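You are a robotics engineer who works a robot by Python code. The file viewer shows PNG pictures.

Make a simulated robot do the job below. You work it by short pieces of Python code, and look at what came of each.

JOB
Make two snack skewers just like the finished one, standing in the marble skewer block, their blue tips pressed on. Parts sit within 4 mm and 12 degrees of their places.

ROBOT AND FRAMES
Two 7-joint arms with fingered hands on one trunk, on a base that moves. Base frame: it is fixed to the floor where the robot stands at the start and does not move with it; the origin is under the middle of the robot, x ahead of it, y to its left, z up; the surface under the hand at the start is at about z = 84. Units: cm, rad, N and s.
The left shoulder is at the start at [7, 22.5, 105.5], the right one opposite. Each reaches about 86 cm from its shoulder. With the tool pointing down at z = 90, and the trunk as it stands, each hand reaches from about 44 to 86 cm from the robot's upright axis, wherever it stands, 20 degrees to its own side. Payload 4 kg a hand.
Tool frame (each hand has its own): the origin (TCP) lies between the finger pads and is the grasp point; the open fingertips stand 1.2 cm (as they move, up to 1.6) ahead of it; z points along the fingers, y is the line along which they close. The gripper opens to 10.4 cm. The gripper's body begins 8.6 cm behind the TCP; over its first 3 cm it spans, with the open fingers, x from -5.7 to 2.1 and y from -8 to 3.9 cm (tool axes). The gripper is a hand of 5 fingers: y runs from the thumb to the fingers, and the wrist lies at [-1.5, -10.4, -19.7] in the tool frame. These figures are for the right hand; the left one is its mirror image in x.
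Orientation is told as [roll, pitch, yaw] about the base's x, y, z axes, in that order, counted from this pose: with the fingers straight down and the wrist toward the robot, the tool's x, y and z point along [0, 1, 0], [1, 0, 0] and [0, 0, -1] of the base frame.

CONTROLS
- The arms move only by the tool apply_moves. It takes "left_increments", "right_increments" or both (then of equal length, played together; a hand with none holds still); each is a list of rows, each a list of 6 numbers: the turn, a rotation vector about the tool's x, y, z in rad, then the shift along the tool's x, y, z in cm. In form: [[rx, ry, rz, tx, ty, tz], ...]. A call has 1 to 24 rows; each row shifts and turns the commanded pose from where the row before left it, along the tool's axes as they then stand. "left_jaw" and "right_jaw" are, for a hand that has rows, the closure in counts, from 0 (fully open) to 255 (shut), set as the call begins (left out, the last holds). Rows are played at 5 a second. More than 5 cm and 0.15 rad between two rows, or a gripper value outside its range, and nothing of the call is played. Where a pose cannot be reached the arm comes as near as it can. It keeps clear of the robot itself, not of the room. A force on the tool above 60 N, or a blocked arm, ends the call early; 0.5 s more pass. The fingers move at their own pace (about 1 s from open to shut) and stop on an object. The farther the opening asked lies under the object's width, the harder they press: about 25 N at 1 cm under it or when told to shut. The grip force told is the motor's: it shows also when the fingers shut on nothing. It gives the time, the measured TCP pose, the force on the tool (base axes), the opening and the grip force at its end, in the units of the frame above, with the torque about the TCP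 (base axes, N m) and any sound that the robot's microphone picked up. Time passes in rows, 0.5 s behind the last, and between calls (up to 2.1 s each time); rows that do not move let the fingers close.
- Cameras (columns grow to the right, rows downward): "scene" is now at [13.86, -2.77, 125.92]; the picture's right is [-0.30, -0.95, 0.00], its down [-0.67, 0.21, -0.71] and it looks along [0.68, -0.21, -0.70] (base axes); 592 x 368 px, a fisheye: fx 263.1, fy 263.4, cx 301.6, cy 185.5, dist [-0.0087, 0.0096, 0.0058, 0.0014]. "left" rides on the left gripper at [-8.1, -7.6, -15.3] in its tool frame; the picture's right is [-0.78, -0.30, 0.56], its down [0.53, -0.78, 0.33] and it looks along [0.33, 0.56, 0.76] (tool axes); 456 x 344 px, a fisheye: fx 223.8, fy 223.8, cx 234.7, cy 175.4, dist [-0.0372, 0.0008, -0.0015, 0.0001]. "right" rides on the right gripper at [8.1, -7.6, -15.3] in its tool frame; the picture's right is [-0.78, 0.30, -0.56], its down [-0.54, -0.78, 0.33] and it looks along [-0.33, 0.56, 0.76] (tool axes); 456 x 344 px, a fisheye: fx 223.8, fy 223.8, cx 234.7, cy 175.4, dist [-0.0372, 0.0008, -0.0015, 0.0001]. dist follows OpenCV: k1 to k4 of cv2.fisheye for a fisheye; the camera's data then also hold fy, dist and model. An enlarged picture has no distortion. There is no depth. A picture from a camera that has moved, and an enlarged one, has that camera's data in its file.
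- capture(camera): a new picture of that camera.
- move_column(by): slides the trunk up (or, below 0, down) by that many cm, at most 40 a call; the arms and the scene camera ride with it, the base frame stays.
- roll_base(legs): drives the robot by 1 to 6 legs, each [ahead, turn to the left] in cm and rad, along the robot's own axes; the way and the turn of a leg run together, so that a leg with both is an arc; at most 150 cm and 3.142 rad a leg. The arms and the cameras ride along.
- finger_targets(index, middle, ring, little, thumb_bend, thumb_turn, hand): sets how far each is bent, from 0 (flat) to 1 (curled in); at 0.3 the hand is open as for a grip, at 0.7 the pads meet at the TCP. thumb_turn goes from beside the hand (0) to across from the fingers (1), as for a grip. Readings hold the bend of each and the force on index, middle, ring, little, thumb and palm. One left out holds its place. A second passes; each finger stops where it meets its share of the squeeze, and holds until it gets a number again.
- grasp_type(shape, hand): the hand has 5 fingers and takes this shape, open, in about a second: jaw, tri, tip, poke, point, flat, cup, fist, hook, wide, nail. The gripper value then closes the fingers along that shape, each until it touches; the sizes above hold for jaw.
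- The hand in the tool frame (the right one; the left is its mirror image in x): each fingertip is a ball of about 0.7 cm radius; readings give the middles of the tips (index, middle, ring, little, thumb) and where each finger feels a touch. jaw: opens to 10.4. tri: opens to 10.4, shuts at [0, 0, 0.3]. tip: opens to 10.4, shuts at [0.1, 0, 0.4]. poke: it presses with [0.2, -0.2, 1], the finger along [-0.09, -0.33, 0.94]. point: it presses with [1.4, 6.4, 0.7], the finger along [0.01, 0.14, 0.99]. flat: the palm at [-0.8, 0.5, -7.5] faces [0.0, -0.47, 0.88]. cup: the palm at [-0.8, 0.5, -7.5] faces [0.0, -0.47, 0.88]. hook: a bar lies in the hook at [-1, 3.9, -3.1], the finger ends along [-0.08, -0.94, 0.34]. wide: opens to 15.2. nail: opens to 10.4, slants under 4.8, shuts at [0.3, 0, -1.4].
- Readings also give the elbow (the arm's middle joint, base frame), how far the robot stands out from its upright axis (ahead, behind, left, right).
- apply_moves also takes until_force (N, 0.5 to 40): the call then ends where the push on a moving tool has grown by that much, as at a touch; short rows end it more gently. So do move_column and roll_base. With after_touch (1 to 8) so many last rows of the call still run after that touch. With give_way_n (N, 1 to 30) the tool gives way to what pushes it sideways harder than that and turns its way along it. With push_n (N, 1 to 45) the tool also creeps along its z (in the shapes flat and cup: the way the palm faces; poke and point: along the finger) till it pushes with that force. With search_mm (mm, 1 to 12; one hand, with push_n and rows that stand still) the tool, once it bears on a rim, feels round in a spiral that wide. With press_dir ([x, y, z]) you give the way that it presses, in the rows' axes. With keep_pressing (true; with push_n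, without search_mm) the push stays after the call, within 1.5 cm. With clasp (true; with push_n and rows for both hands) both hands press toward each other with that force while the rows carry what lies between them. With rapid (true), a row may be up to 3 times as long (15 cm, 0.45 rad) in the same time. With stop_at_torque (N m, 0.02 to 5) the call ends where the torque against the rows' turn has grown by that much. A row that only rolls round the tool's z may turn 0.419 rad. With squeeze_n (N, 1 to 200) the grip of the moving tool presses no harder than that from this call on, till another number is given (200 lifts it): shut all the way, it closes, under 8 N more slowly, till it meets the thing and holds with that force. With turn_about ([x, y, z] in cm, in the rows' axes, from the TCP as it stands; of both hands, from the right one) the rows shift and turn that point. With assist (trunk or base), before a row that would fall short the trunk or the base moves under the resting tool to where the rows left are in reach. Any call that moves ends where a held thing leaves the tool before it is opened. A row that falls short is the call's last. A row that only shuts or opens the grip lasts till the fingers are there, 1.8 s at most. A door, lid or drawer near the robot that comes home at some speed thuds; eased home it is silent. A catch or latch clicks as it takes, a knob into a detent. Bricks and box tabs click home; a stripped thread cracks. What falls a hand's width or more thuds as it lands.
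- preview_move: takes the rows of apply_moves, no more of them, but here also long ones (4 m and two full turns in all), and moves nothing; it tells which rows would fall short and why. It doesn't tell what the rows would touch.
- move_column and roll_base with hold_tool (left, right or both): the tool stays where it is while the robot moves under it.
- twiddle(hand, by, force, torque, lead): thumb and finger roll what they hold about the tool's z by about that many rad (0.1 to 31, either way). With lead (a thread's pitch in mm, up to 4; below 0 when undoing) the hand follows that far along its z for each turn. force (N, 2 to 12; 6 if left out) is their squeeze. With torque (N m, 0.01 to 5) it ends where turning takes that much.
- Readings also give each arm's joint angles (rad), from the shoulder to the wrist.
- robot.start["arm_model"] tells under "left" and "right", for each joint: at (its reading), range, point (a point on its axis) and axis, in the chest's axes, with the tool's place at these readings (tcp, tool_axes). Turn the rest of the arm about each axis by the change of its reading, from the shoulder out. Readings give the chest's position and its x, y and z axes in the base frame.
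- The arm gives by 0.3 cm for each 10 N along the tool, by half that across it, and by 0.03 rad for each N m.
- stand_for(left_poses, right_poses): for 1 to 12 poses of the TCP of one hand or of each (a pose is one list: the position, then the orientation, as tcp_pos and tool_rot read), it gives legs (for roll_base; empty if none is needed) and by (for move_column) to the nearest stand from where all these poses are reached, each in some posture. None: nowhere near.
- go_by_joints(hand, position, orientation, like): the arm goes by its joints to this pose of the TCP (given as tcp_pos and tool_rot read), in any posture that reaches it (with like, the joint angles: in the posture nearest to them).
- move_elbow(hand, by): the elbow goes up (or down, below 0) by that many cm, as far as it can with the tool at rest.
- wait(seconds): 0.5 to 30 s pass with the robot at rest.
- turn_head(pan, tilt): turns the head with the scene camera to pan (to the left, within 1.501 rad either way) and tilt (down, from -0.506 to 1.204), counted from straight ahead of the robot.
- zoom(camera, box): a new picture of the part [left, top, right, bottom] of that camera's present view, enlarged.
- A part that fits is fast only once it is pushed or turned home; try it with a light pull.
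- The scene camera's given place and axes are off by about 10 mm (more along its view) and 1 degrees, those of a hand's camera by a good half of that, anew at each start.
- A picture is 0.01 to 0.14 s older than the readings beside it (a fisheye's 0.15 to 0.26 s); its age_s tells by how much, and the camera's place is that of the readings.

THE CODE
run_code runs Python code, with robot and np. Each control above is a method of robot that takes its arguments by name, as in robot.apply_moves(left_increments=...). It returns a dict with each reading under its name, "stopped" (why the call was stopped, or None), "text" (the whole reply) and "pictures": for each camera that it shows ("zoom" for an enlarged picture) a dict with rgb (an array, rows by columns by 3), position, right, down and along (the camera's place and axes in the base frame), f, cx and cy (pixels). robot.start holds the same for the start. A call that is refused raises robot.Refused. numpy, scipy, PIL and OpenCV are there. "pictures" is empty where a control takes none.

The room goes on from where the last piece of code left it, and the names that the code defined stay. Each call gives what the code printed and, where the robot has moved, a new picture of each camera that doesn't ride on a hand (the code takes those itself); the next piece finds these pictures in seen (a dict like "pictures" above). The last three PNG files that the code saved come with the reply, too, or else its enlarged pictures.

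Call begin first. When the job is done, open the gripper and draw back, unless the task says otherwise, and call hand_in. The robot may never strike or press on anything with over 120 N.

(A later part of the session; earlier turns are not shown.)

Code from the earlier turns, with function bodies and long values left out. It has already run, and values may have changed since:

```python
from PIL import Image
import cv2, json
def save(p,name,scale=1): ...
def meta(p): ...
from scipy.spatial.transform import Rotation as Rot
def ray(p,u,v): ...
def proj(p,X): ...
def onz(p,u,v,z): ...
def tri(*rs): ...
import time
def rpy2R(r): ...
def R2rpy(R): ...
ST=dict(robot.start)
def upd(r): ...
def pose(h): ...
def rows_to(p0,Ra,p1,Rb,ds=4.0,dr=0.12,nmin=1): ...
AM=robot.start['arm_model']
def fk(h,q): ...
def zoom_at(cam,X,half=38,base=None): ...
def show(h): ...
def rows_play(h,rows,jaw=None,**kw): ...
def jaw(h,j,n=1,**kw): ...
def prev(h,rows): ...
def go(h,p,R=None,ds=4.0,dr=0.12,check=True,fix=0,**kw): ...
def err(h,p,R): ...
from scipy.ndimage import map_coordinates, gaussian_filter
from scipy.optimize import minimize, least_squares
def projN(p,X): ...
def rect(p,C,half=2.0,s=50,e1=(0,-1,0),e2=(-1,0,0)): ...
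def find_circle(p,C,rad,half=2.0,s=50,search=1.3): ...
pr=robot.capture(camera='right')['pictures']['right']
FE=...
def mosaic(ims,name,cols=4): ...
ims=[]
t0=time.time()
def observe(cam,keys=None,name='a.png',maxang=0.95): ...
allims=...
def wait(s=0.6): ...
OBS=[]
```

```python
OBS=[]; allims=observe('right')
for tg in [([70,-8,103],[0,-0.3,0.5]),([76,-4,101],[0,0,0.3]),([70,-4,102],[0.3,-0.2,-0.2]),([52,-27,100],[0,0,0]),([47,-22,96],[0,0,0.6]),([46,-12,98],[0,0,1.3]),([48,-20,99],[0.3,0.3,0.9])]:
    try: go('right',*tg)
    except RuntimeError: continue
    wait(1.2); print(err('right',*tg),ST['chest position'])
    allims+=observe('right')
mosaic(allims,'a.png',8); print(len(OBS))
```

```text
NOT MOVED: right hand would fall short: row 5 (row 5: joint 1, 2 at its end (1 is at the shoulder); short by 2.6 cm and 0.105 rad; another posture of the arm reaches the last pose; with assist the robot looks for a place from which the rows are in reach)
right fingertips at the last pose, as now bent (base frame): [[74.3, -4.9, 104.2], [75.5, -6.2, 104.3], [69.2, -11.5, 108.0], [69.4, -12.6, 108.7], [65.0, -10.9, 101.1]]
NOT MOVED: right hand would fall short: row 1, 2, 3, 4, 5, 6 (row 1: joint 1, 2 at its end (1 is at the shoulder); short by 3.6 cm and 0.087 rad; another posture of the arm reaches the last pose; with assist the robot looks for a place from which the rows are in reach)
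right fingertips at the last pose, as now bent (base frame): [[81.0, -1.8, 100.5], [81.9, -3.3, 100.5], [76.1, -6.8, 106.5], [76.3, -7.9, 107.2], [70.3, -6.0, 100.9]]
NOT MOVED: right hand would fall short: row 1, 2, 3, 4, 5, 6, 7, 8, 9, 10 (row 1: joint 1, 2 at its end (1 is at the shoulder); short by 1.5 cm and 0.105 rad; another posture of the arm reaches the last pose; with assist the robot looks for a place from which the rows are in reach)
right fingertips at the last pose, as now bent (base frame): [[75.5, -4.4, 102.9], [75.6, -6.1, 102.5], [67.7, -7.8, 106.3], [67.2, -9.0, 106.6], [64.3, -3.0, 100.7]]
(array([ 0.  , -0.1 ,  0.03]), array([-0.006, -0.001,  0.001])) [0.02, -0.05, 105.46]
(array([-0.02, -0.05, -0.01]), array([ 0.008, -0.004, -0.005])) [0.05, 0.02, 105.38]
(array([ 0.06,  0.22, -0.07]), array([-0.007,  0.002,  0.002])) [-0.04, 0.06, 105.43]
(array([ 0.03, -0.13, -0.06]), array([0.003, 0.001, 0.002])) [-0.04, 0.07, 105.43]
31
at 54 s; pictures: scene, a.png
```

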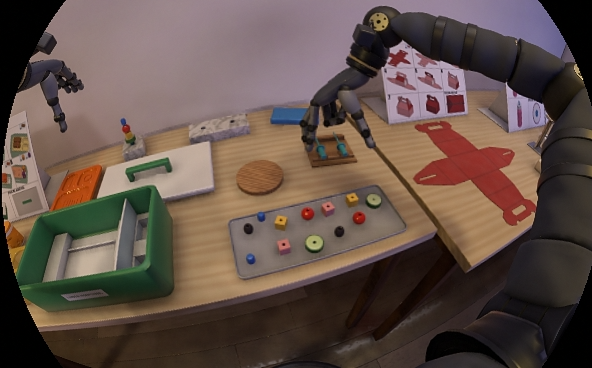

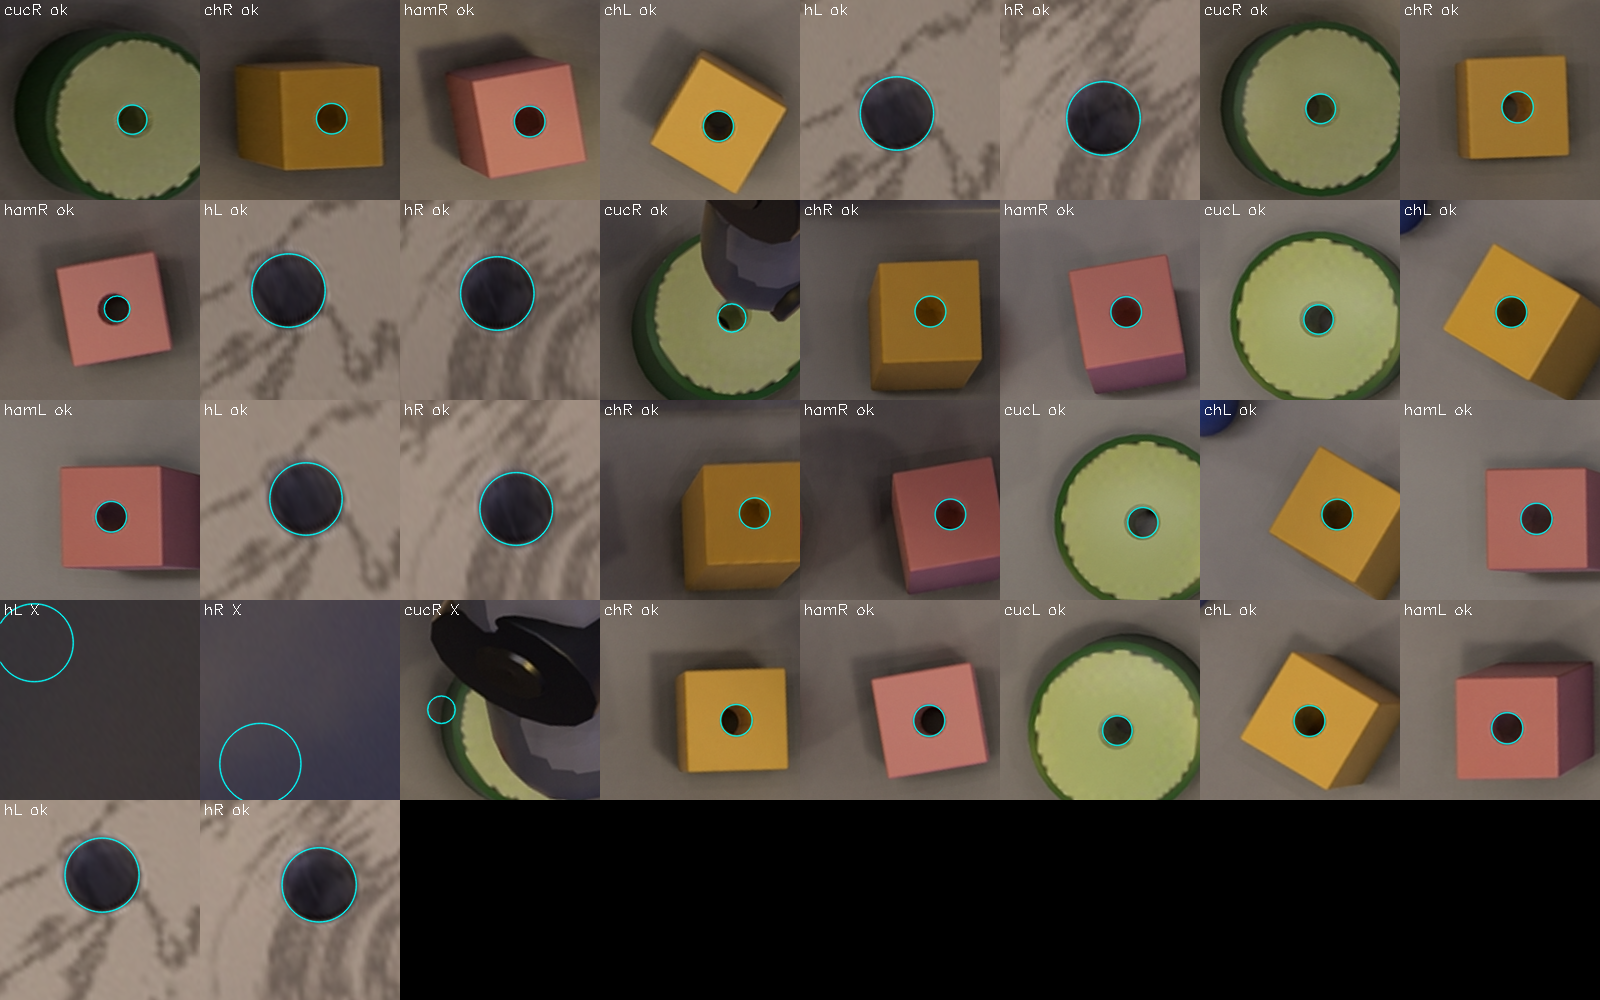

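```python
ims=observe('scene'); mosaic(ims,'a.png',4)
CAL={c:np.zeros(6) for c in ['right','left','scene']}
def bundle(verbose=True,sp=0.06,sr=0.003):
    keys=sorted({o['k'] for o in OBS}); views=sorted({(o['cam'],o['t']) for o in OBS}); cams=['right','left','scene']
    x0=np.concatenate([np.zeros(18)]+[FE[k][0] for k in keys]+[np.zeros(6*len(views))]); nk=len(keys)
    def res(x,full=True):
        out=[]
        for o in OBS:
            c=x[6*cams.index(o['cam']):][:6]; X=x[18+3*keys.index(o['k']):][:3]; v=x[18+3*nk+6*views.index((o['cam'],o['t'])):][:6]
            R=o['cam_R']; d=R.T@(o['P']-o['cam_p']); d/=np.linalg.norm(d)
            Rc=R@Rot.from_rotvec(c[3:]+v[3:]).as_matrix(); pc=o['cam_p']+R@(c[:3]+v[:3])
            e=Rc.T@(X-pc); out.append(np.cross(e,d)/0.025)
        out=np.concatenate(out)
        if not full: return out.reshape(-1,3)*0.025
        pri=[x[:18]/np.array([.5,.5,.5,.01,.01,.01]*2+[1,1,1,.017,.017,.017]),x[18+3*nk:]/np.tile([sp]*3+[sr]*3,len(views))]
        return np.concatenate([out]+pri)
    s=least_squares(res,x0,loss='soft_l1',f_scale=2.0); x=s.x
    cov=np.linalg.inv(s.jac.T@s.jac); sd=np.sqrt(np.diag(cov))
    for i,c in enumerate(cams): CAL[c]=x[6*i:6*i+6].copy(); print(c,CAL[c],sd[6*i:6*i+6])
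    for i,k in enumerate(keys): PT[k]=x[18+3*i:21+3*i].copy(); print(k,PT[k],sd[18+3*i:21+3*i])
    print('res',np.linalg.norm(res(x,False),axis=1)); print(x[18+3*nk:].reshape(-1,6))
PT={}
bundle()
```

```text
right [ 0.483 -0.216  0.398 -0.009  0.002 -0.   ] [0.116 0.176 0.193 0.004 0.004 0.005]
left [ 0.  0.  0. -0. -0.  0.] [0.5  0.5  0.5  0.01 0.01 0.01]
scene [-0.093  0.036 -1.098 -0.     0.002  0.004] [0.27  0.255 0.358 0.005 0.006 0.006]
chL [44.119 -8.004 86.596] [0.134 0.146 0.198]
chR [ 45.441 -23.834  86.534] [0.108 0.109 0.221]
cucL [ 37.864 -12.686  85.725] [0.125 0.127 0.212]
cucR [ 44.043 -28.569  85.675] [0.112 0.119 0.242]
hL [83.056  6.169 87.578] [0.423 0.327 0.3  ]
hR [83.435 -2.807 87.544] [0.414 0.284 0.296]
hamL [38.573 -7.064 86.597] [0.14  0.151 0.207]
hamR [ 44.712 -18.004  86.545] [0.111 0.113 0.208]
res [0.015 0.001 0.008 0.01  0.005 0.004 0.009 0.023 0.035 0.006 0.009 0.025 0.01  0.008 0.01  0.005 0.006 0.005 0.01  0.012 0.008 0.014 0.007 0.007 0.004 0.005
 0.002 0.006 0.006 0.007 0.012 0.008 0.012 0.011 0.005 0.004 0.013 0.007 0.008]
[[ 0.006  0.037  0.008 -0.002  0.002  0.002]
 [ 0.004 -0.038 -0.013 -0.    -0.     0.001]
 [-0.011  0.012 -0.063  0.001 -0.001 -0.001]
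 [-0.014 -0.005  0.02   0.001 -0.     0.   ]
 [ 0.021 -0.009  0.051 -0.     0.    -0.002]
 [-0.     0.    -0.003 -0.     0.     0.   ]]
at 54 s; pictures: a.png
```

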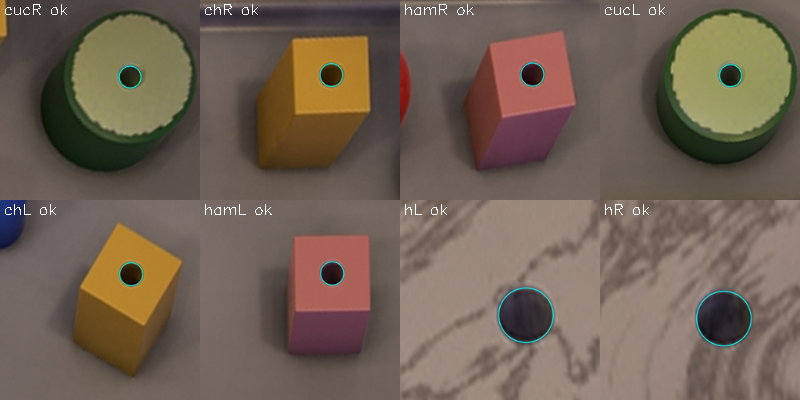

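```python
def cal(p,cam):
    q=dict(p); R=np.array([p['right'],p['down'],p['along']]).T; c=CAL[cam]
    Rc=R@Rot.from_rotvec(c[3:]).as_matrix(); q['position']=np.array(p['position'])+R@c[:3]
    q['right'],q['down'],q['along']=Rc.T; q['cam']=cam; q['raw']=meta(p)
    for h in('left','right'): q[h+'_pose']=pose(h)
    return q
def snap(cam): return cal(robot.capture(camera=cam)['pictures'][cam],cam)
def look(cam,X,half=38,base=None):
    b=base or snap(cam); return cal(zoom_at(cam,X,half,b),cam)
for k in PT: FE[k]=(PT[k].copy(),FE[k][1])
go('right',[60,-29,96],[0,0,0.2]); wait(1.2)
A1=look('right',[65,-25.5,86],half=60); save(A1,'a.png',2)
go('right',[62,-26,97],[0.35,0.25,0.7]); wait(1.2)
A2=look('right',[65,-25.5,86],half=60); save(A2,'b.png',2)
A3=look('scene',[65,-25.5,86],half=30); save(A3,'c.png',1.5)
```

```text
at 60 s; pictures: scene, a.png, b.png, c.png
```

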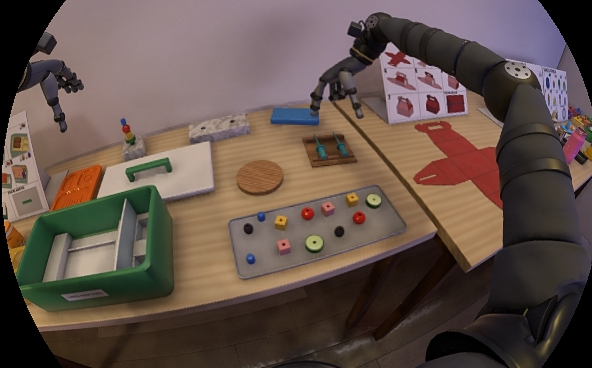

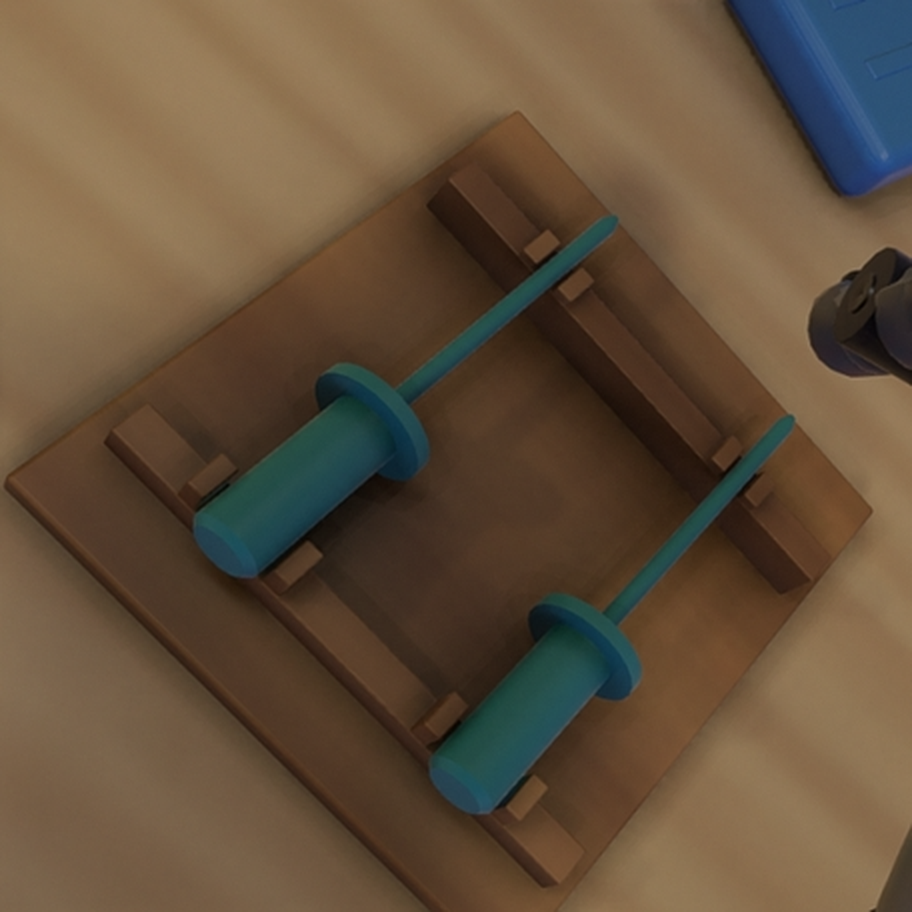

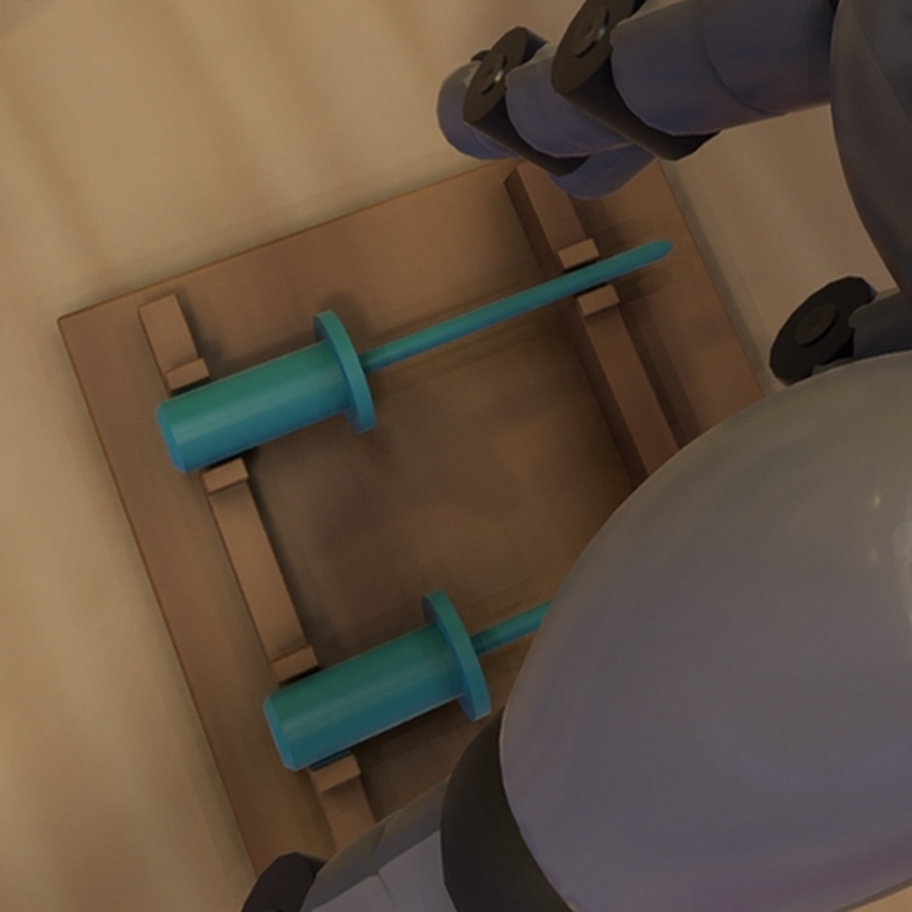

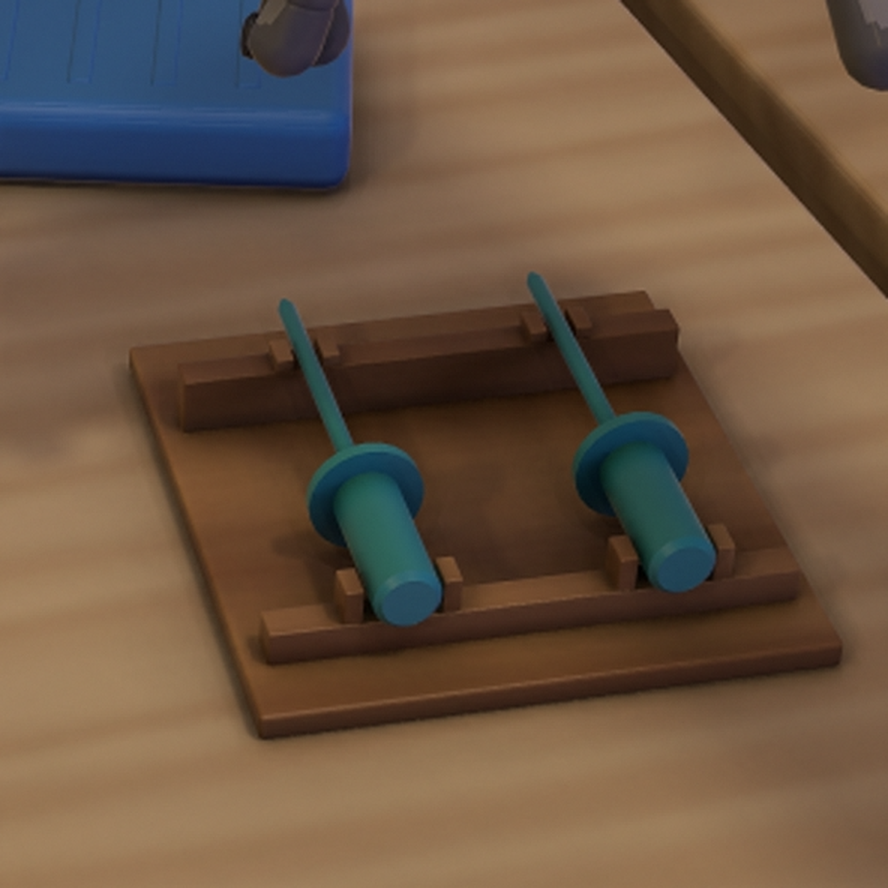

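```python
def rs(p,u,v,s): return ray(p,(u+.5)/s-.5,(v+.5)/s-.5)
T={}
T['tipL']=tri(rs(A1,617,217,2),rs(A2,672,246,2),rs(A3,283,300,1.5))
T['tipR']=tri(rs(A1,793,417,2),rs(A3,532,273,1.5))
T['endL']=tri(rs(A1,216,551,2),rs(A2,168,440,2),rs(A3,408,602,1.5))
T['endR']=tri(rs(A1,455,789,2),rs(A2,276,736,2),rs(A3,683,568,1.5))
T['cornerNL']=tri(rs(A1,7,480,2),rs(A2,59,319,2),rs(A3,258,720,1.5))
T['cornerFL']=tri(rs(A1,517,112,2),rs(A3,130,349,1.5))
T['cornerFR']=tri(rs(A1,872,510,2),rs(A3,646,292,1.5))
T['farbar_topNL']=tri(rs(A1,450,180,2),rs(A3,184,384,1.5))
T['nearbar_topNL']=tri(rs(A1,112,432,2),rs(A2,141,306,2),rs(A3,270,639,1.5))
for k,v in T.items(): print(k,v)
print(np.linalg.norm(T['tipL'][0]-T['endL'][0]),np.linalg.norm(T['tipR'][0]-T['endR'][0]))
def circ(C,a,r,n=40):
    a=np.array(a,float);a/=np.linalg.norm(a); e1=np.cross(a,[0.3,0.5,0.8]);e1/=np.linalg.norm(e1);e2=np.cross(a,e1); t=np.linspace(0,2*np.pi,n)
    return np.array(C)+r*(np.cos(t)[:,None]*e1+np.sin(t)[:,None]*e2)
def draw(p,curves,name=None,s=2,col=(255,255,0)):
    im=cv2.resize(np.asarray(p['rgb']).astype(np.uint8),None,fx=s,fy=s,interpolation=cv2.INTER_CUBIC)
    for c in curves:
        uv=(projN(p,np.atleast_2d(c))+.5)*s-.5
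        if len(uv)==1: cv2.drawMarker(im,tuple(int(round(a)) for a in uv[0]),col,cv2.MARKER_CROSS,14,1)
        else: cv2.polylines(im,[(uv*16).astype(np.int32)],False,col,1,cv2.LINE_AA,4)
    if name: Image.fromarray(im).save(name)
    return im
SK=dict(L=10.4,hl=3.6,g=0.3,rg=1.2,rh=0.7,rs=0.2)
def skmodel(E,a):
    a=np.array(a,float)/np.linalg.norm(a)
    return [circ(E+a*0.12,a,SK['rh']),circ(E+a*SK['hl'],a,SK['rh']),circ(E+a*SK['hl'],a,SK['rg']),circ(E+a*(SK['hl']+SK['g']),a,SK['rg']),circ(E+a*(SK['L']-.4),a,SK['rs']),np.array([E,E+a*SK['L']])]
cs=skmodel(T['endL'][0],T['tipL'][0]-T['endL'][0])+skmodel(T['endR'][0],T['tipR'][0]-T['endR'][0])
draw(A1,cs,'a.png');draw(A2,cs,'b.png');
```

```text
tipL (array([ 70.635, -24.222,  86.383]), [0.042, 0.106, 0.079])
tipR (array([ 70.137, -29.796,  86.293]), [0.02, 0.02])
endL (array([ 60.028, -23.049,  86.314]), [0.029, 0.071, 0.074])
endR (array([ 59.425, -28.614,  86.328]), [0.017, 0.073, 0.067])
cornerNL (array([ 59.306, -19.792,  84.711]), [0.048, 0.066, 0.114])
cornerFL (array([ 72.187, -21.169,  84.735]), [0.029, 0.029])
cornerFR (array([ 70.982, -33.073,  84.642]), [0.001, 0.001])
farbar_topNL (array([ 68.799, -21.308,  86.   ]), [0.038, 0.038])
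nearbar_topNL (array([ 60.743, -20.454,  85.483]), [0.024, 0.027, 0.051])
10.672728350412418 10.77781460687868
at 60 s; pictures: a.png, b.png
```

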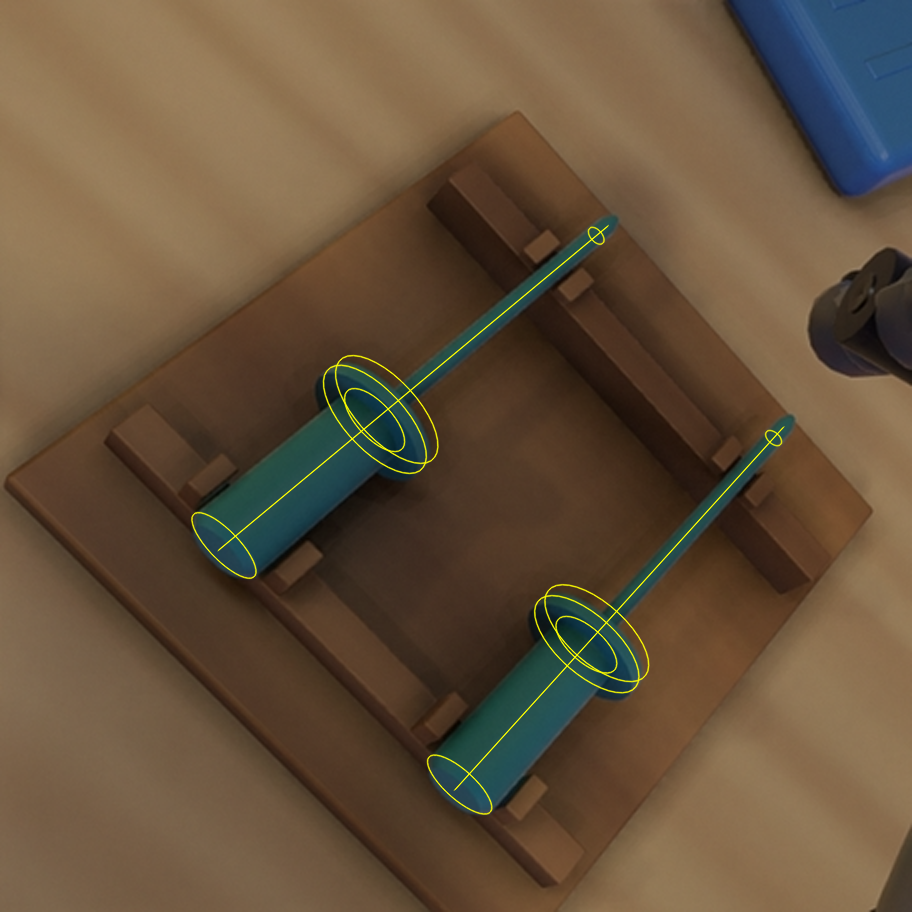

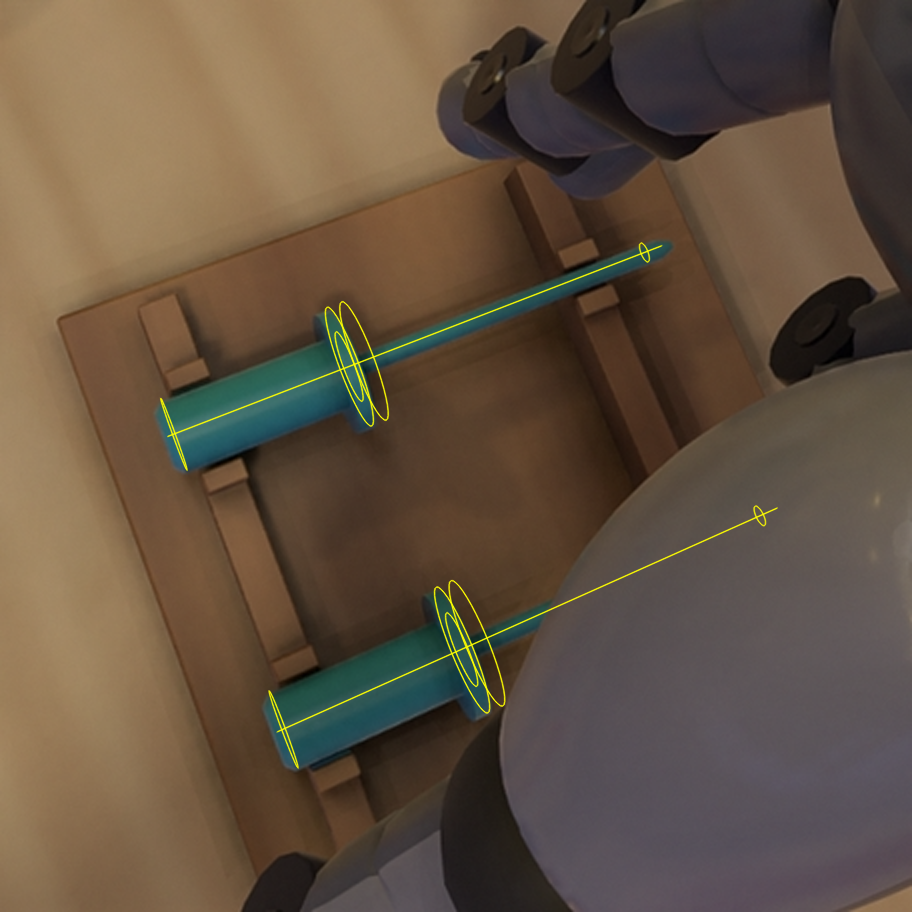

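```python
SK.update(L=10.7,hl=3.4)
S=snap('scene')
for uv in [(60,329),(250,299),(436,236)]: print('edge',onz(S,*uv,84.1))
for uv in [(350,326),(378,336)]: print('legs',onz(S,*uv,0))
upd(robot.turn_head(pan=0.0,tilt=1.2)); wait(0.8)
S=snap('scene'); save(S,'a.png',2); print(meta(S)['raw'])
upd(robot.turn_head(pan=-0.9,tilt=1.0)); wait(0.8)
S2=snap('scene'); save(S2,'b.png',2)
upd(robot.turn_head(pan=-0.2,tilt=0.75)); wait(0.8)
```

```text
edge [30.116 42.629 84.1  ]
edge [30.927  1.163 84.1  ]
edge [ 31.398 -37.881  84.1  ]
legs [ 37.651 -34.351   0.   ]
legs [ 27.578 -45.07    0.   ]
{'position': array([ 11.16,  -0.02, 122.53]), 'right': array([-0., -1.,  0.]), 'down': array([-0.932,  0.   , -0.362]), 'along': array([ 0.362, -0.   , -0.932]), 'f': 263.1, 'cx': 301.6, 'cy': 185.5, 'fy': 263.4, 'dist': array([-0.009,  0.01 ,  0.006,  0.001]), 'model': 'fisheye', 'age_s': 0.207}
at 67 s; pictures: scene, a.png, b.png
```

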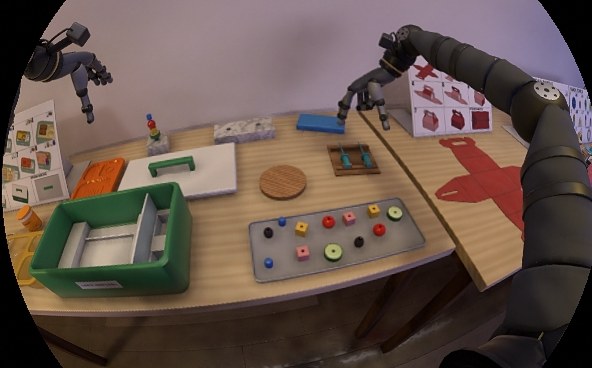

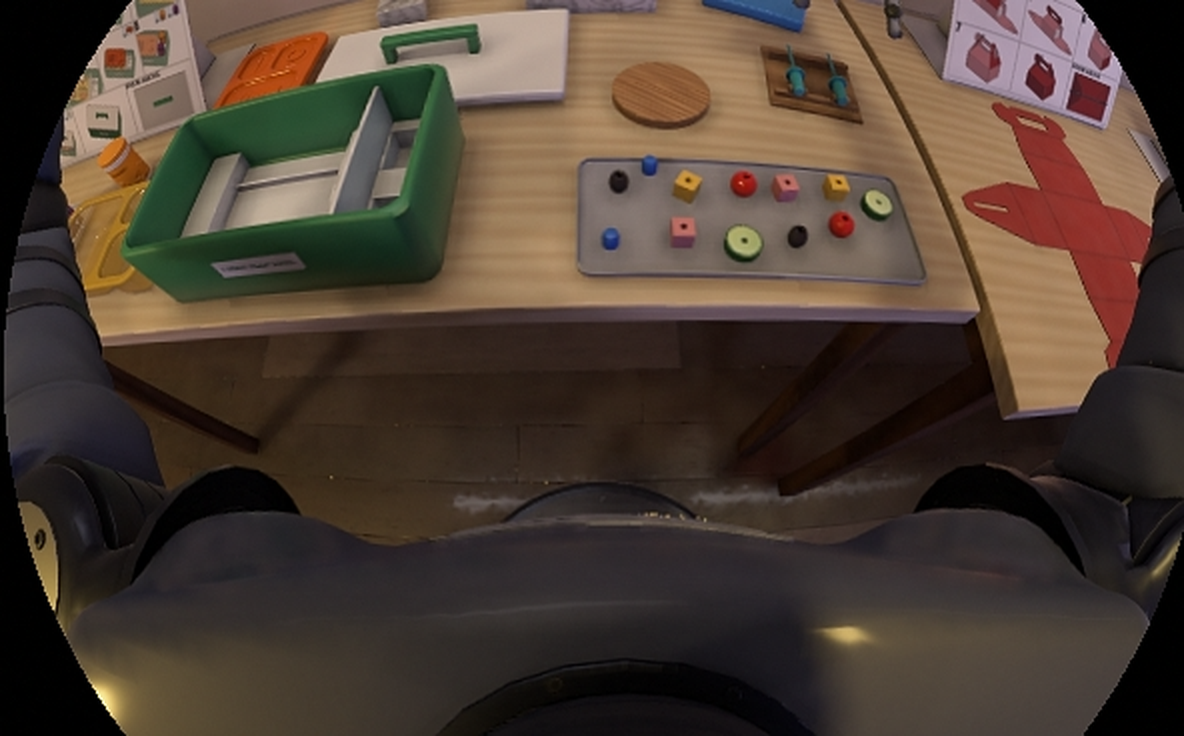

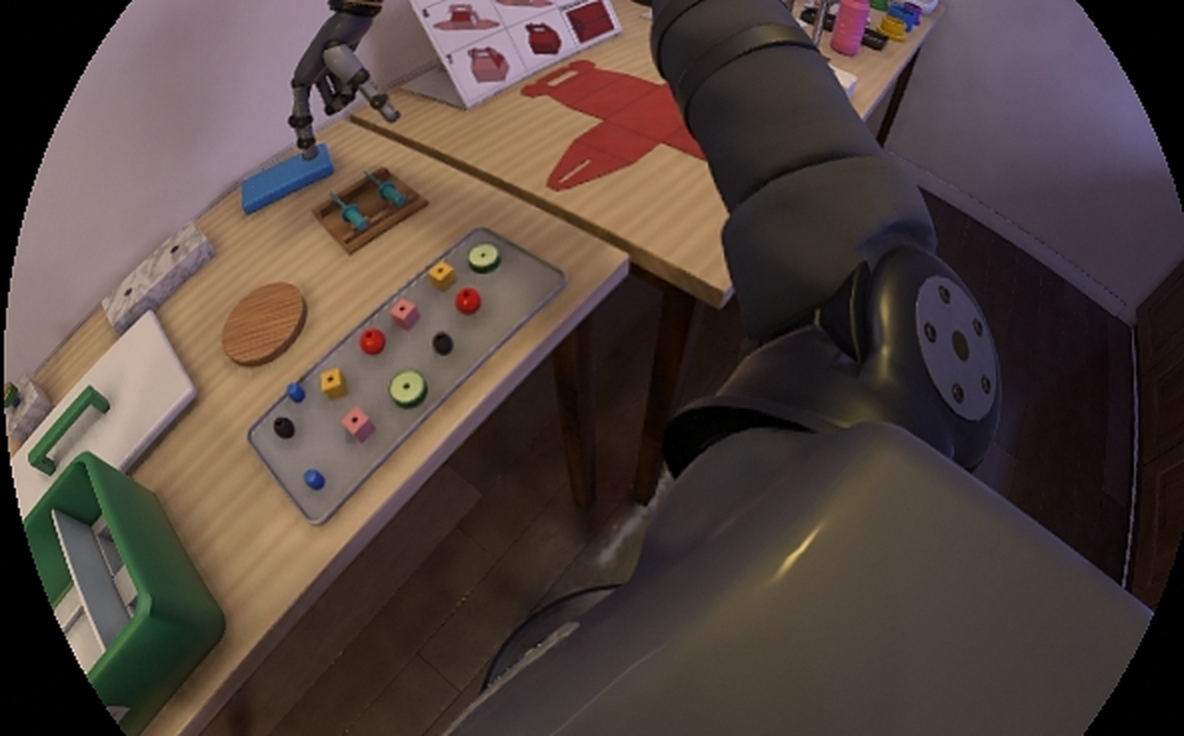

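```python
def chest(): return np.array(ST['chest position'],float),np.array(ST['chest axes'],float).T
def lim(h): r=np.array(AM[h]['range']); return r[:,0],r[:,1]
def fkJ(h,q):
    m=AM[h]; R=np.eye(3); t=np.zeros(3); pts=[];ax=[]
    for i in range(7):
        a=np.array(m['axis'][i]);a/=np.linalg.norm(a);p=np.array(m['point'][i])
        pts.append(R@p+t); ax.append(R@a)
        th=q[i]-m['at'][i]; K=np.array([[0,-a[2],a[1]],[a[2],0,-a[0]],[-a[1],a[0],0]]); Ri=np.eye(3)+np.sin(th)*K+(1-np.cos(th))*K@K
        t=R@(p-Ri@p)+t; R=R@Ri
    P=R@np.array(m['tcp'])+t; pts=np.array(pts);ax=np.array(ax)
    return P,R@np.array(m['tool_axes']).T,pts,np.vstack([np.cross(ax,P-pts).T/30,ax.T])
def ik(h,p,R,q0,C=None,it=80,center=0.0):
    cp,cR=C or chest(); pl=cR.T@(np.array(p,float)-cp); Rl=cR.T@R; lo,hi=lim(h); q=np.clip(np.array(q0,float),lo,hi)
    for i in range(it):
        P,Rr,pts,J=fkJ(h,q); e=np.concatenate([(pl-P)/30,Rot.from_matrix(Rl@Rr.T).as_rotvec()])
        if np.linalg.norm(e)<1e-3 and (center==0 or i>it//2): break
        Ji=J.T@np.linalg.inv(J@J.T+1e-3*np.eye(6)); dq=Ji@e
        if center and i<=it//2: 
            u=(q-(lo+hi)/2)/((hi-lo)/2); dq+=(np.eye(7)-np.linalg.pinv(J)@J)@(-center*u**5)
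        dq*=min(1,0.4/np.abs(dq).max()); q=np.clip(q+dq,lo,hi)
    return q,np.linalg.norm(e),pts@cR.T+cp,np.minimum(q-lo,hi-q).min()
rng=np.random.default_rng(0)
def sols(h,p,R,C=None,n=25,zmin=98):
    lo,hi=lim(h); out=[]
    for _ in range(n):
        q,e,pts,m=ik(h,p,R,lo+(hi-lo)*rng.uniform(.1,.9,7),C,center=0.5)
        if e<3e-3 and pts[3][2]>zmin and not any(np.abs(q-o[0]).max()<0.5 for o in out): out.append((q,pts[3],round(m,2)))
    return sorted(out,key=lambda o:-o[2])
def RZ(a): return Rot.from_rotvec([0,0,a]).as_matrix()
def RY(a): return Rot.from_rotvec([0,a,0]).as_matrix()
aL=T['tipL'][0]-T['endL'][0]; aL[2]=0; aL/=np.linalg.norm(aL); psi=np.arctan2(aL[1],aL[0]); print(psi)
th=np.radians(33)
Rpick=RZ(psi)@RY(th)@rpy2R([0,0,np.pi/2]); Rplace=RY(th-np.pi/2)@rpy2R([0,0,np.pi/2]); print(Rpick,Rplace)
for dz in [0,12]:
    C=(np.array([12,0,105.5+dz]),np.eye(3)); print('==== dz',dz)
    for nm,p,R in [('pickL',T['endL'][0]+5.3*aL,Rpick),('pickR',T['endR'][0]+5.3*aL,Rpick),('placeL',[83,6.2,92],Rplace),('placeR',[83.4,-2.8,92],Rplace),('thrL',[83,6.2,98],rpy2R([0,0,0.6])),('thrL2',[83,6.2,98],rpy2R([0,0,1.2])),('cucL',[38,-12.7,85.5],rpy2R([0,0,1.2])),('cap',[37,-1,85.5],rpy2R([0,0,1.2])),('cucR',[44,-28.5,85.5],rpy2R([0,0,0.8]))]:
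        print(nm)
        for s_ in sols('right',p,R,C,n=14)[:3]: print('   ',*s_)
```

```text
-0.11013699613872764
[[-0.834  0.11  -0.541]
 [ 0.092  0.994  0.06 ]
 [ 0.545 -0.    -0.839]] [[-0.545  0.     0.839]
 [ 0.     1.     0.   ]
 [-0.839  0.    -0.545]]
==== dz 0
pickL
    [ 1.59   0.679 -1.746  0.959 -0.655  1.666  2.138] [ 45.894 -41.678 105.675] 0.34
    [ 1.36   0.665 -1.238  0.959  2.15  -1.806 -0.872] [ 45.643 -41.363 100.465] 0.2
    [ 1.796 -0.146  2.233  0.96  -1.805 -1.989 -1.883] [ 51.296 -19.253 111.662] 0.02
pickR
    [ 1.59   0.738 -1.756  0.887 -0.67   1.759  2.046] [ 44.715 -43.233 105.647] 0.25
    [ 1.394  0.732 -1.304  0.888  2.182 -1.872 -0.986] [ 44.493 -43.117 101.488] 0.14
    [ 1.79  -0.014  2.257  0.887  1.241  2.006  1.214] [ 51.474 -23.583 111.478] 0.0
placeL
    [ 1.371  0.291 -1.317  1.394  0.867 -0.686 -0.669] [ 50.606 -30.095  99.631] 0.69
placeR
    [ 1.324  0.504 -1.248  1.499  1.033 -0.663 -0.863] [ 48.041 -36.767  98.862] 0.91
    [ 1.935  0.422 -2.181  1.499  0.749 -0.153  0.085] [ 48.129 -34.527 115.413] 0.38
    [ 2.001  0.375 -2.294  1.499  0.29  -0.111  0.632] [ 47.933 -33.173 117.352] 0.27
thrL
    [ 1.623 -0.057 -1.101  0.703  1.165 -1.265  0.114] [ 51.729 -18.84  108.115] 0.34
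    [ 1.765 -0.019 -1.514  0.702 -1.574  1.112 -2.994] [ 51.291 -19.868 111.968] 0.01
thrL2
cucL
cap
cucR
    [ 0.026  2.406 -0.541  2.509  0.088  0.16   1.568] [ 20.06  -45.392 129.319] 0.0
    [ 2.391 -0.218  2.261  2.509  1.589  1.31   0.307] [ 42.1   -16.873 128.457] 0.0
    [ 1.09   1.858 -1.176  2.509 -1.442  0.785  2.967] [ 12.615 -54.654 109.693] 0.0
==== dz 12
pickL
    [ 1.335  0.598 -1.646  0.797 -0.78   1.6    1.977] [ 46.546 -39.427 110.738] 0.41
    [ 1.151  0.572 -1.158  0.798  1.989 -1.737 -1.07 ] [ 45.537 -38.826 106.535] 0.27
    [ 1.52  -0.108  2.155  0.797  1.512  1.892  1.243] [ 51.864 -20.596 114.737] 0.12
pickR
    [ 1.333  0.647 -1.656  0.71  -0.783  1.689  1.874] [ 45.697 -40.787 110.879] 0.32
    [ 1.178  0.63  -1.21   0.711  2.021 -1.798 -1.189] [ 44.901 -40.42  107.552] 0.21
    [1.491 0.015 2.128 0.71  1.489 1.937 1.206] [ 51.759 -24.678 113.85 ] 0.07
placeL
    [ 1.297  0.279 -1.57   1.301  0.617 -0.425 -0.389] [ 50.051 -29.652 108.8  ] 0.68
    [ 0.902  0.143 -0.905  1.301 -2.507  0.694  2.082] [ 45.541 -25.633  98.088] 0.36
    [ 1.817  0.019 -2.487  1.301  2.721  0.323 -1.613] [ 51.383 -21.903 124.017] 0.08
placeR
    [ 1.07   0.46  -1.205  1.409  0.881 -0.508 -0.942] [ 45.978 -35.476 103.545] 0.86
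    [ 1.439  0.485 -1.79   1.409  0.623 -0.254 -0.244] [ 48.765 -36.139 113.138] 0.78
    [ 0.873  0.352 -0.865  1.409 -2.295  0.679  1.94 ] [ 43.946 -32.453  98.274] 0.57
thrL
    [ 1.457  0.016 -1.286  0.825  1.174 -1.063  0.199] [ 51.853 -21.116 114.336] 0.42
    [ 1.599  0.032 -1.629  0.824 -1.655  0.916 -2.9  ] [ 52.011 -21.557 118.327] 0.1
thrL2
cucL
cap
cucR
    [ 1.959 -0.096  2.438  2.407  1.979  1.388  0.026] [ 50.073 -20.635 128.574] 0.11
    [-0.399  2.023 -0.424  2.407  0.08  -0.144  1.267] [ 25.973 -52.519 129.424] 0.11
    [-0.272  1.921 -0.488  2.407 -2.435  0.192 -2.546] [ 23.481 -53.796 127.114] 0.11
at 67 s; pictures: none, as the robot has not moved
```

```python
r=upd(robot.move_column(by=8)); print(r['stopped'],ST['chest position'])
r=upd(robot.roll_base(legs=[[12,0]])); print(r['text'])
wait(1.0)
ims=observe('scene'); mosaic(ims,'a.png',4)
for o in OBS[-len(ims):]: 
    pass
S=snap('scene')
for k in ['hL','hR','chR','chL']:
    z=look('scene',PT[k],base=S,half=45); P,rr,s_,im=find_circle(z,PT[k],FE[k][1]); print(k,P-PT[k],rr,s_)
```

```text
None [0.16, 0.1, 113.76]
time_s: 69.9
left_tcp_pos: [74.06, 30.1, 120.04]
left_tool_rot: [0.0, -0.3, 0.0]
left_force: [-0.4, 0.8, -0.5]
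left_wrist_torque: [0.0, 0.02, -0.02]
left_opening: 10.37
left_finger_force: 0.0
left_shape: jaw
left_bend: [0.3, 0.3, 0.3, 0.3, 0.3, 0.97]
left_finger forces: [0.1, 0.0, 0.0, 0.0, 0.1, 0.0]
left_fingertips: [[-0.59, 5.78, 0.28], [1.11, 5.95, 0.39], [2.86, 6.0, 0.01], [4.25, 5.75, -1.91], [-0.03, -5.93, 0.2]]
left_joint angles: [1.534, 0.859, -0.773, 1.672, 0.993, -1.581, 0.559]
left_elbow: [41.58, 46.61, 114.21]
right_tcp_pos: [74.07, -26.01, 104.84]
right_tool_rot: [0.35, 0.257, 0.698]
right_force: [0.5, -0.2, 1.0]
right_wrist_torque: [-0.03, 0.04, 0.01]
right_opening: 10.25
right_finger_force: 0.1
right_shape: tri
right_bend: [0.32, 0.3, 0.95, 0.96, 0.3, 0.97]
right_finger forces: [0.1, 0.0, 0.0, 0.0, 0.0, 0.0]
right_fingertips: [[0.74, 5.53, 0.35], [-0.86, 5.89, 0.37], [-2.48, -0.68, -5.57], [-3.58, -0.82, -6.21], [0.06, -6.03, 0.13]]
right_joint angles: [-1.14, 2.498, 1.054, 0.958, 2.435, -1.346, -0.368]
right_elbow: [44.07, -40.83, 123.92]
trunk travel left (down, up): [-63.2, 30.8]
robot x, y, heading: [12.12, 0.03, 0.001]
stands out: [70.6, 27.0, 54.6, 48.5]
chest position: [12.06, -0.04, 113.55]
chest axes: [[1.0, 0.0004, -0.0019], [-0.0004, 1.0, 0.0], [0.0019, 0.0, 1.0]]
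head pan, tilt: [-0.201, 0.752]
hL [-0.035  0.046  0.   ] 0.7412335148363078 0.9328323555348584
hR [-0.077  0.037  0.   ] 0.743021524795008 0.9512774857356593
chR [0.02  0.062 0.   ] 0.3025892464195241 0.9961600715080232
chL [0.017 0.034 0.   ] 0.3020999530295309 0.9998613302589786
at 71 s; pictures: scene, a.png
```

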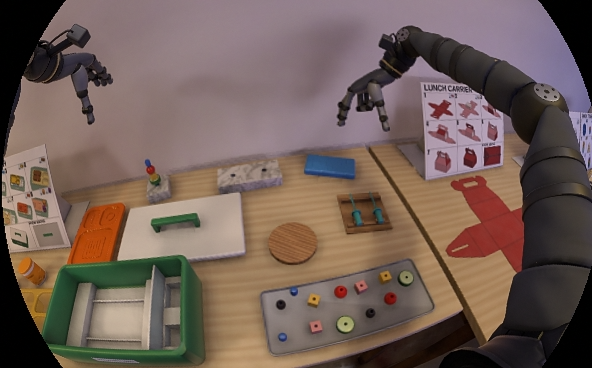

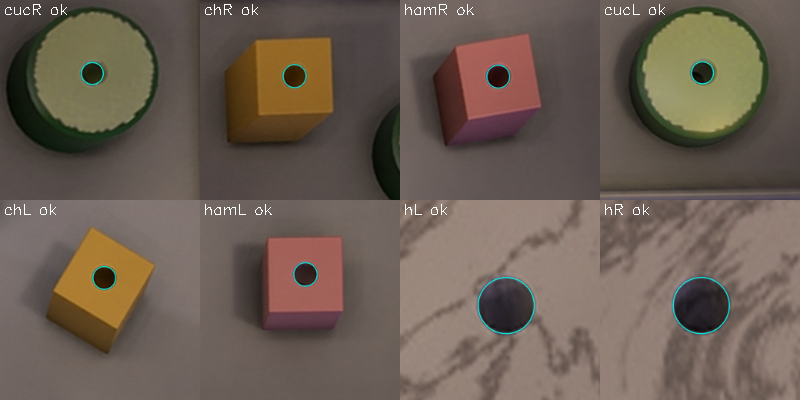

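```python
bundle()
for k in PT: FE[k]=(PT[k].copy(),FE[k][1])
go('right',[60,-27,112],[0.2,0.3,0.9]); show('right')
q0=np.array(ST['right_joint angles']); print(q0)
qp=ik('right',[60,-24,112],Rpick,[1.4,0.65,-1.68,0.85,-0.74,1.6,2.0],center=0.3); print(qp[0],qp[1],qp[2][3])
def sweep(h,qa,qb,n=11):
    cp,cR=chest()
    for s in np.linspace(0,1,n):
        P,R,pts,J=fkJ(h,qa+(qb-qa)*s); print(round(s,1),'tcp',cR@P+cp,'wrist',cR@pts[5]+cp,'elbow',cR@pts[3]+cp)
sweep('right',q0,qp[0])
```

```text
right [ 0.509 -0.273  0.379 -0.01   0.001 -0.001] [0.109 0.153 0.172 0.004 0.004 0.004]
left [-0.  0. -0. -0. -0. -0.] [0.5  0.5  0.5  0.01 0.01 0.01]
scene [-0.179 -0.001 -1.217 -0.001  0.003  0.002] [0.247 0.217 0.27  0.004 0.005 0.005]
chL [44.108 -7.972 86.585] [0.126 0.127 0.189]
chR [ 45.434 -23.825  86.541] [0.106 0.107 0.209]
cucL [ 37.846 -12.662  85.723] [0.117 0.116 0.2  ]
cucR [ 44.037 -28.567  85.692] [0.11  0.115 0.227]
hL [83.114  6.24  87.498] [0.344 0.272 0.266]
hR [83.466 -2.762 87.487] [0.334 0.243 0.261]
hamL [38.556 -7.028 86.586] [0.129 0.13  0.195]
hamR [ 44.703 -17.988  86.546] [0.108 0.108 0.197]
res [0.013 0.002 0.008 0.009 0.007 0.005 0.009 0.022 0.036 0.004 0.009 0.027 0.012 0.009 0.009 0.006 0.006 0.005 0.01  0.012 0.008 0.015 0.008 0.006 0.002 0.007
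 0.003 0.005 0.007 0.007 0.014 0.007 0.012 0.012 0.004 0.007 0.013 0.007 0.006 0.009 0.006 0.005 0.005 0.001 0.005 0.007 0.012]
[[ 0.012  0.033  0.01  -0.002  0.002  0.001]
 [ 0.002 -0.039 -0.01  -0.    -0.     0.001]
 [-0.014  0.017 -0.069  0.    -0.001 -0.001]
 [-0.015 -0.008  0.022  0.002 -0.     0.   ]
 [ 0.022 -0.007  0.046 -0.     0.    -0.002]
 [-0.003 -0.004  0.017 -0.    -0.     0.   ]
 [ 0.003  0.004 -0.021  0.     0.     0.   ]]
right t 72.9 pos [59.96, -26.98, 112.12] rot [0.199, 0.3, 0.901] F [0.7, 0.0, 0.1] open 10.25 grip 0.1 ff [0.0, 0.0, 0.0, 0.0, 0.0, 0.0] stop None
[-0.759  2.211  1.018  1.567  2.3   -1.431 -0.274]
[ 1.993  0.797 -1.858  1.187 -0.462  1.769  2.39 ] 1.578495917962793e-08 [ 41.443 -44.825 123.206]
0.0 tcp [ 59.977 -27.151 112.075] wrist [ 61.437 -33.939 133.343] elbow [ 34.207 -48.001 128.271]
0.1 tcp [ 67.232 -39.165 115.088] wrist [ 57.663 -43.925 134.744] elbow [ 28.148 -50.895 128.022]
0.2 tcp [ 70.464 -51.991 118.919] wrist [ 53.316 -52.742 133.271] elbow [ 23.267 -53.171 125.41 ]
0.3 tcp [ 71.069 -61.515 121.439] wrist [ 50.147 -59.208 129.026] elbow [ 20.424 -54.725 121.195]
0.4 tcp [ 71.774 -64.943 122.322] wrist [ 49.548 -62.551 123.247] elbow [ 20.074 -55.487 116.441]
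0.5 tcp [ 73.74  -61.191 122.535] wrist [ 51.915 -62.53  117.794] elbow [ 22.176 -55.431 112.306]
0.6 tcp [ 75.51  -51.003 122.666] wrist [ 56.529 -59.462 114.374] elbow [ 26.193 -54.578 109.814]
0.7 tcp [ 74.539 -37.43  121.872] wrist [ 61.956 -54.136 113.923] elbow [ 31.209 -52.988 109.657]
0.8 tcp [ 70.054 -25.646 118.781] wrist [ 66.71  -47.645 116.439] elbow [ 36.114 -50.757 112.07 ]
0.9 tcp [ 64.292 -20.692 114.103] wrist [ 69.786 -41.158 121.286] elbow [ 39.818 -47.996 116.806]
1.0 tcp [ 60. -24. 112.] wrist [ 70.787 -35.694 127.732] elbow [ 41.443 -44.825 123.206]
at 73 s; pictures: scene
```

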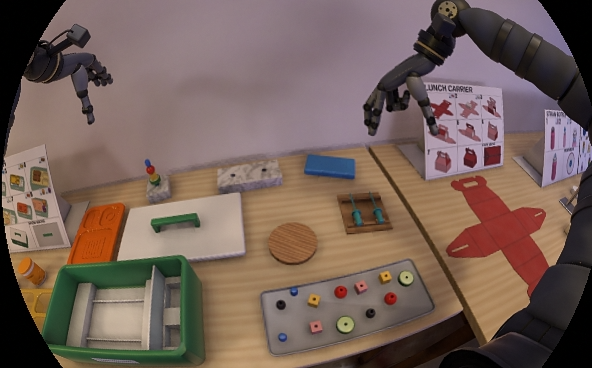

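```python
go('right',[58,-25,117],[0.2,0.3,0.9])
qp=ik('right',[58,-24,117],Rpick,qp[0],center=0.3); print(qp[0],qp[1],qp[2][3])
def gj(h,p,R,like):
    r=upd(robot.go_by_joints(hand=h,position=[float(a) for a in p],orientation=[float(a) for a in R2rpy(R)],like=[float(a) for a in like]))
    show(h); print(ST[h+'_joint angles'],ST[h+'_elbow']); return r
try: gj('right',[58,-24,117],Rpick,qp[0])
except robot.Refused as e: print('refused',e)
```

```text
[ 2.11   0.807 -1.88   1.209 -0.399  1.814  2.463] 9.584084196908466e-11 [ 40.046 -45.064 125.583]
right t 80.3 pos [57.89, -24.06, 117.11] rot [0.576, -0.001, 1.461] F [-0.3, 0.4, -0.3] open 10.25 grip 0.0 ff [0.1, 0.0, 0.1, 0.0, 0.1, 0.0] stop None
[2.093, 0.812, -1.843, 1.208, -0.415, 1.822, 2.478] [40.12, -45.29, 125.13]
at 80 s; pictures: scene
```

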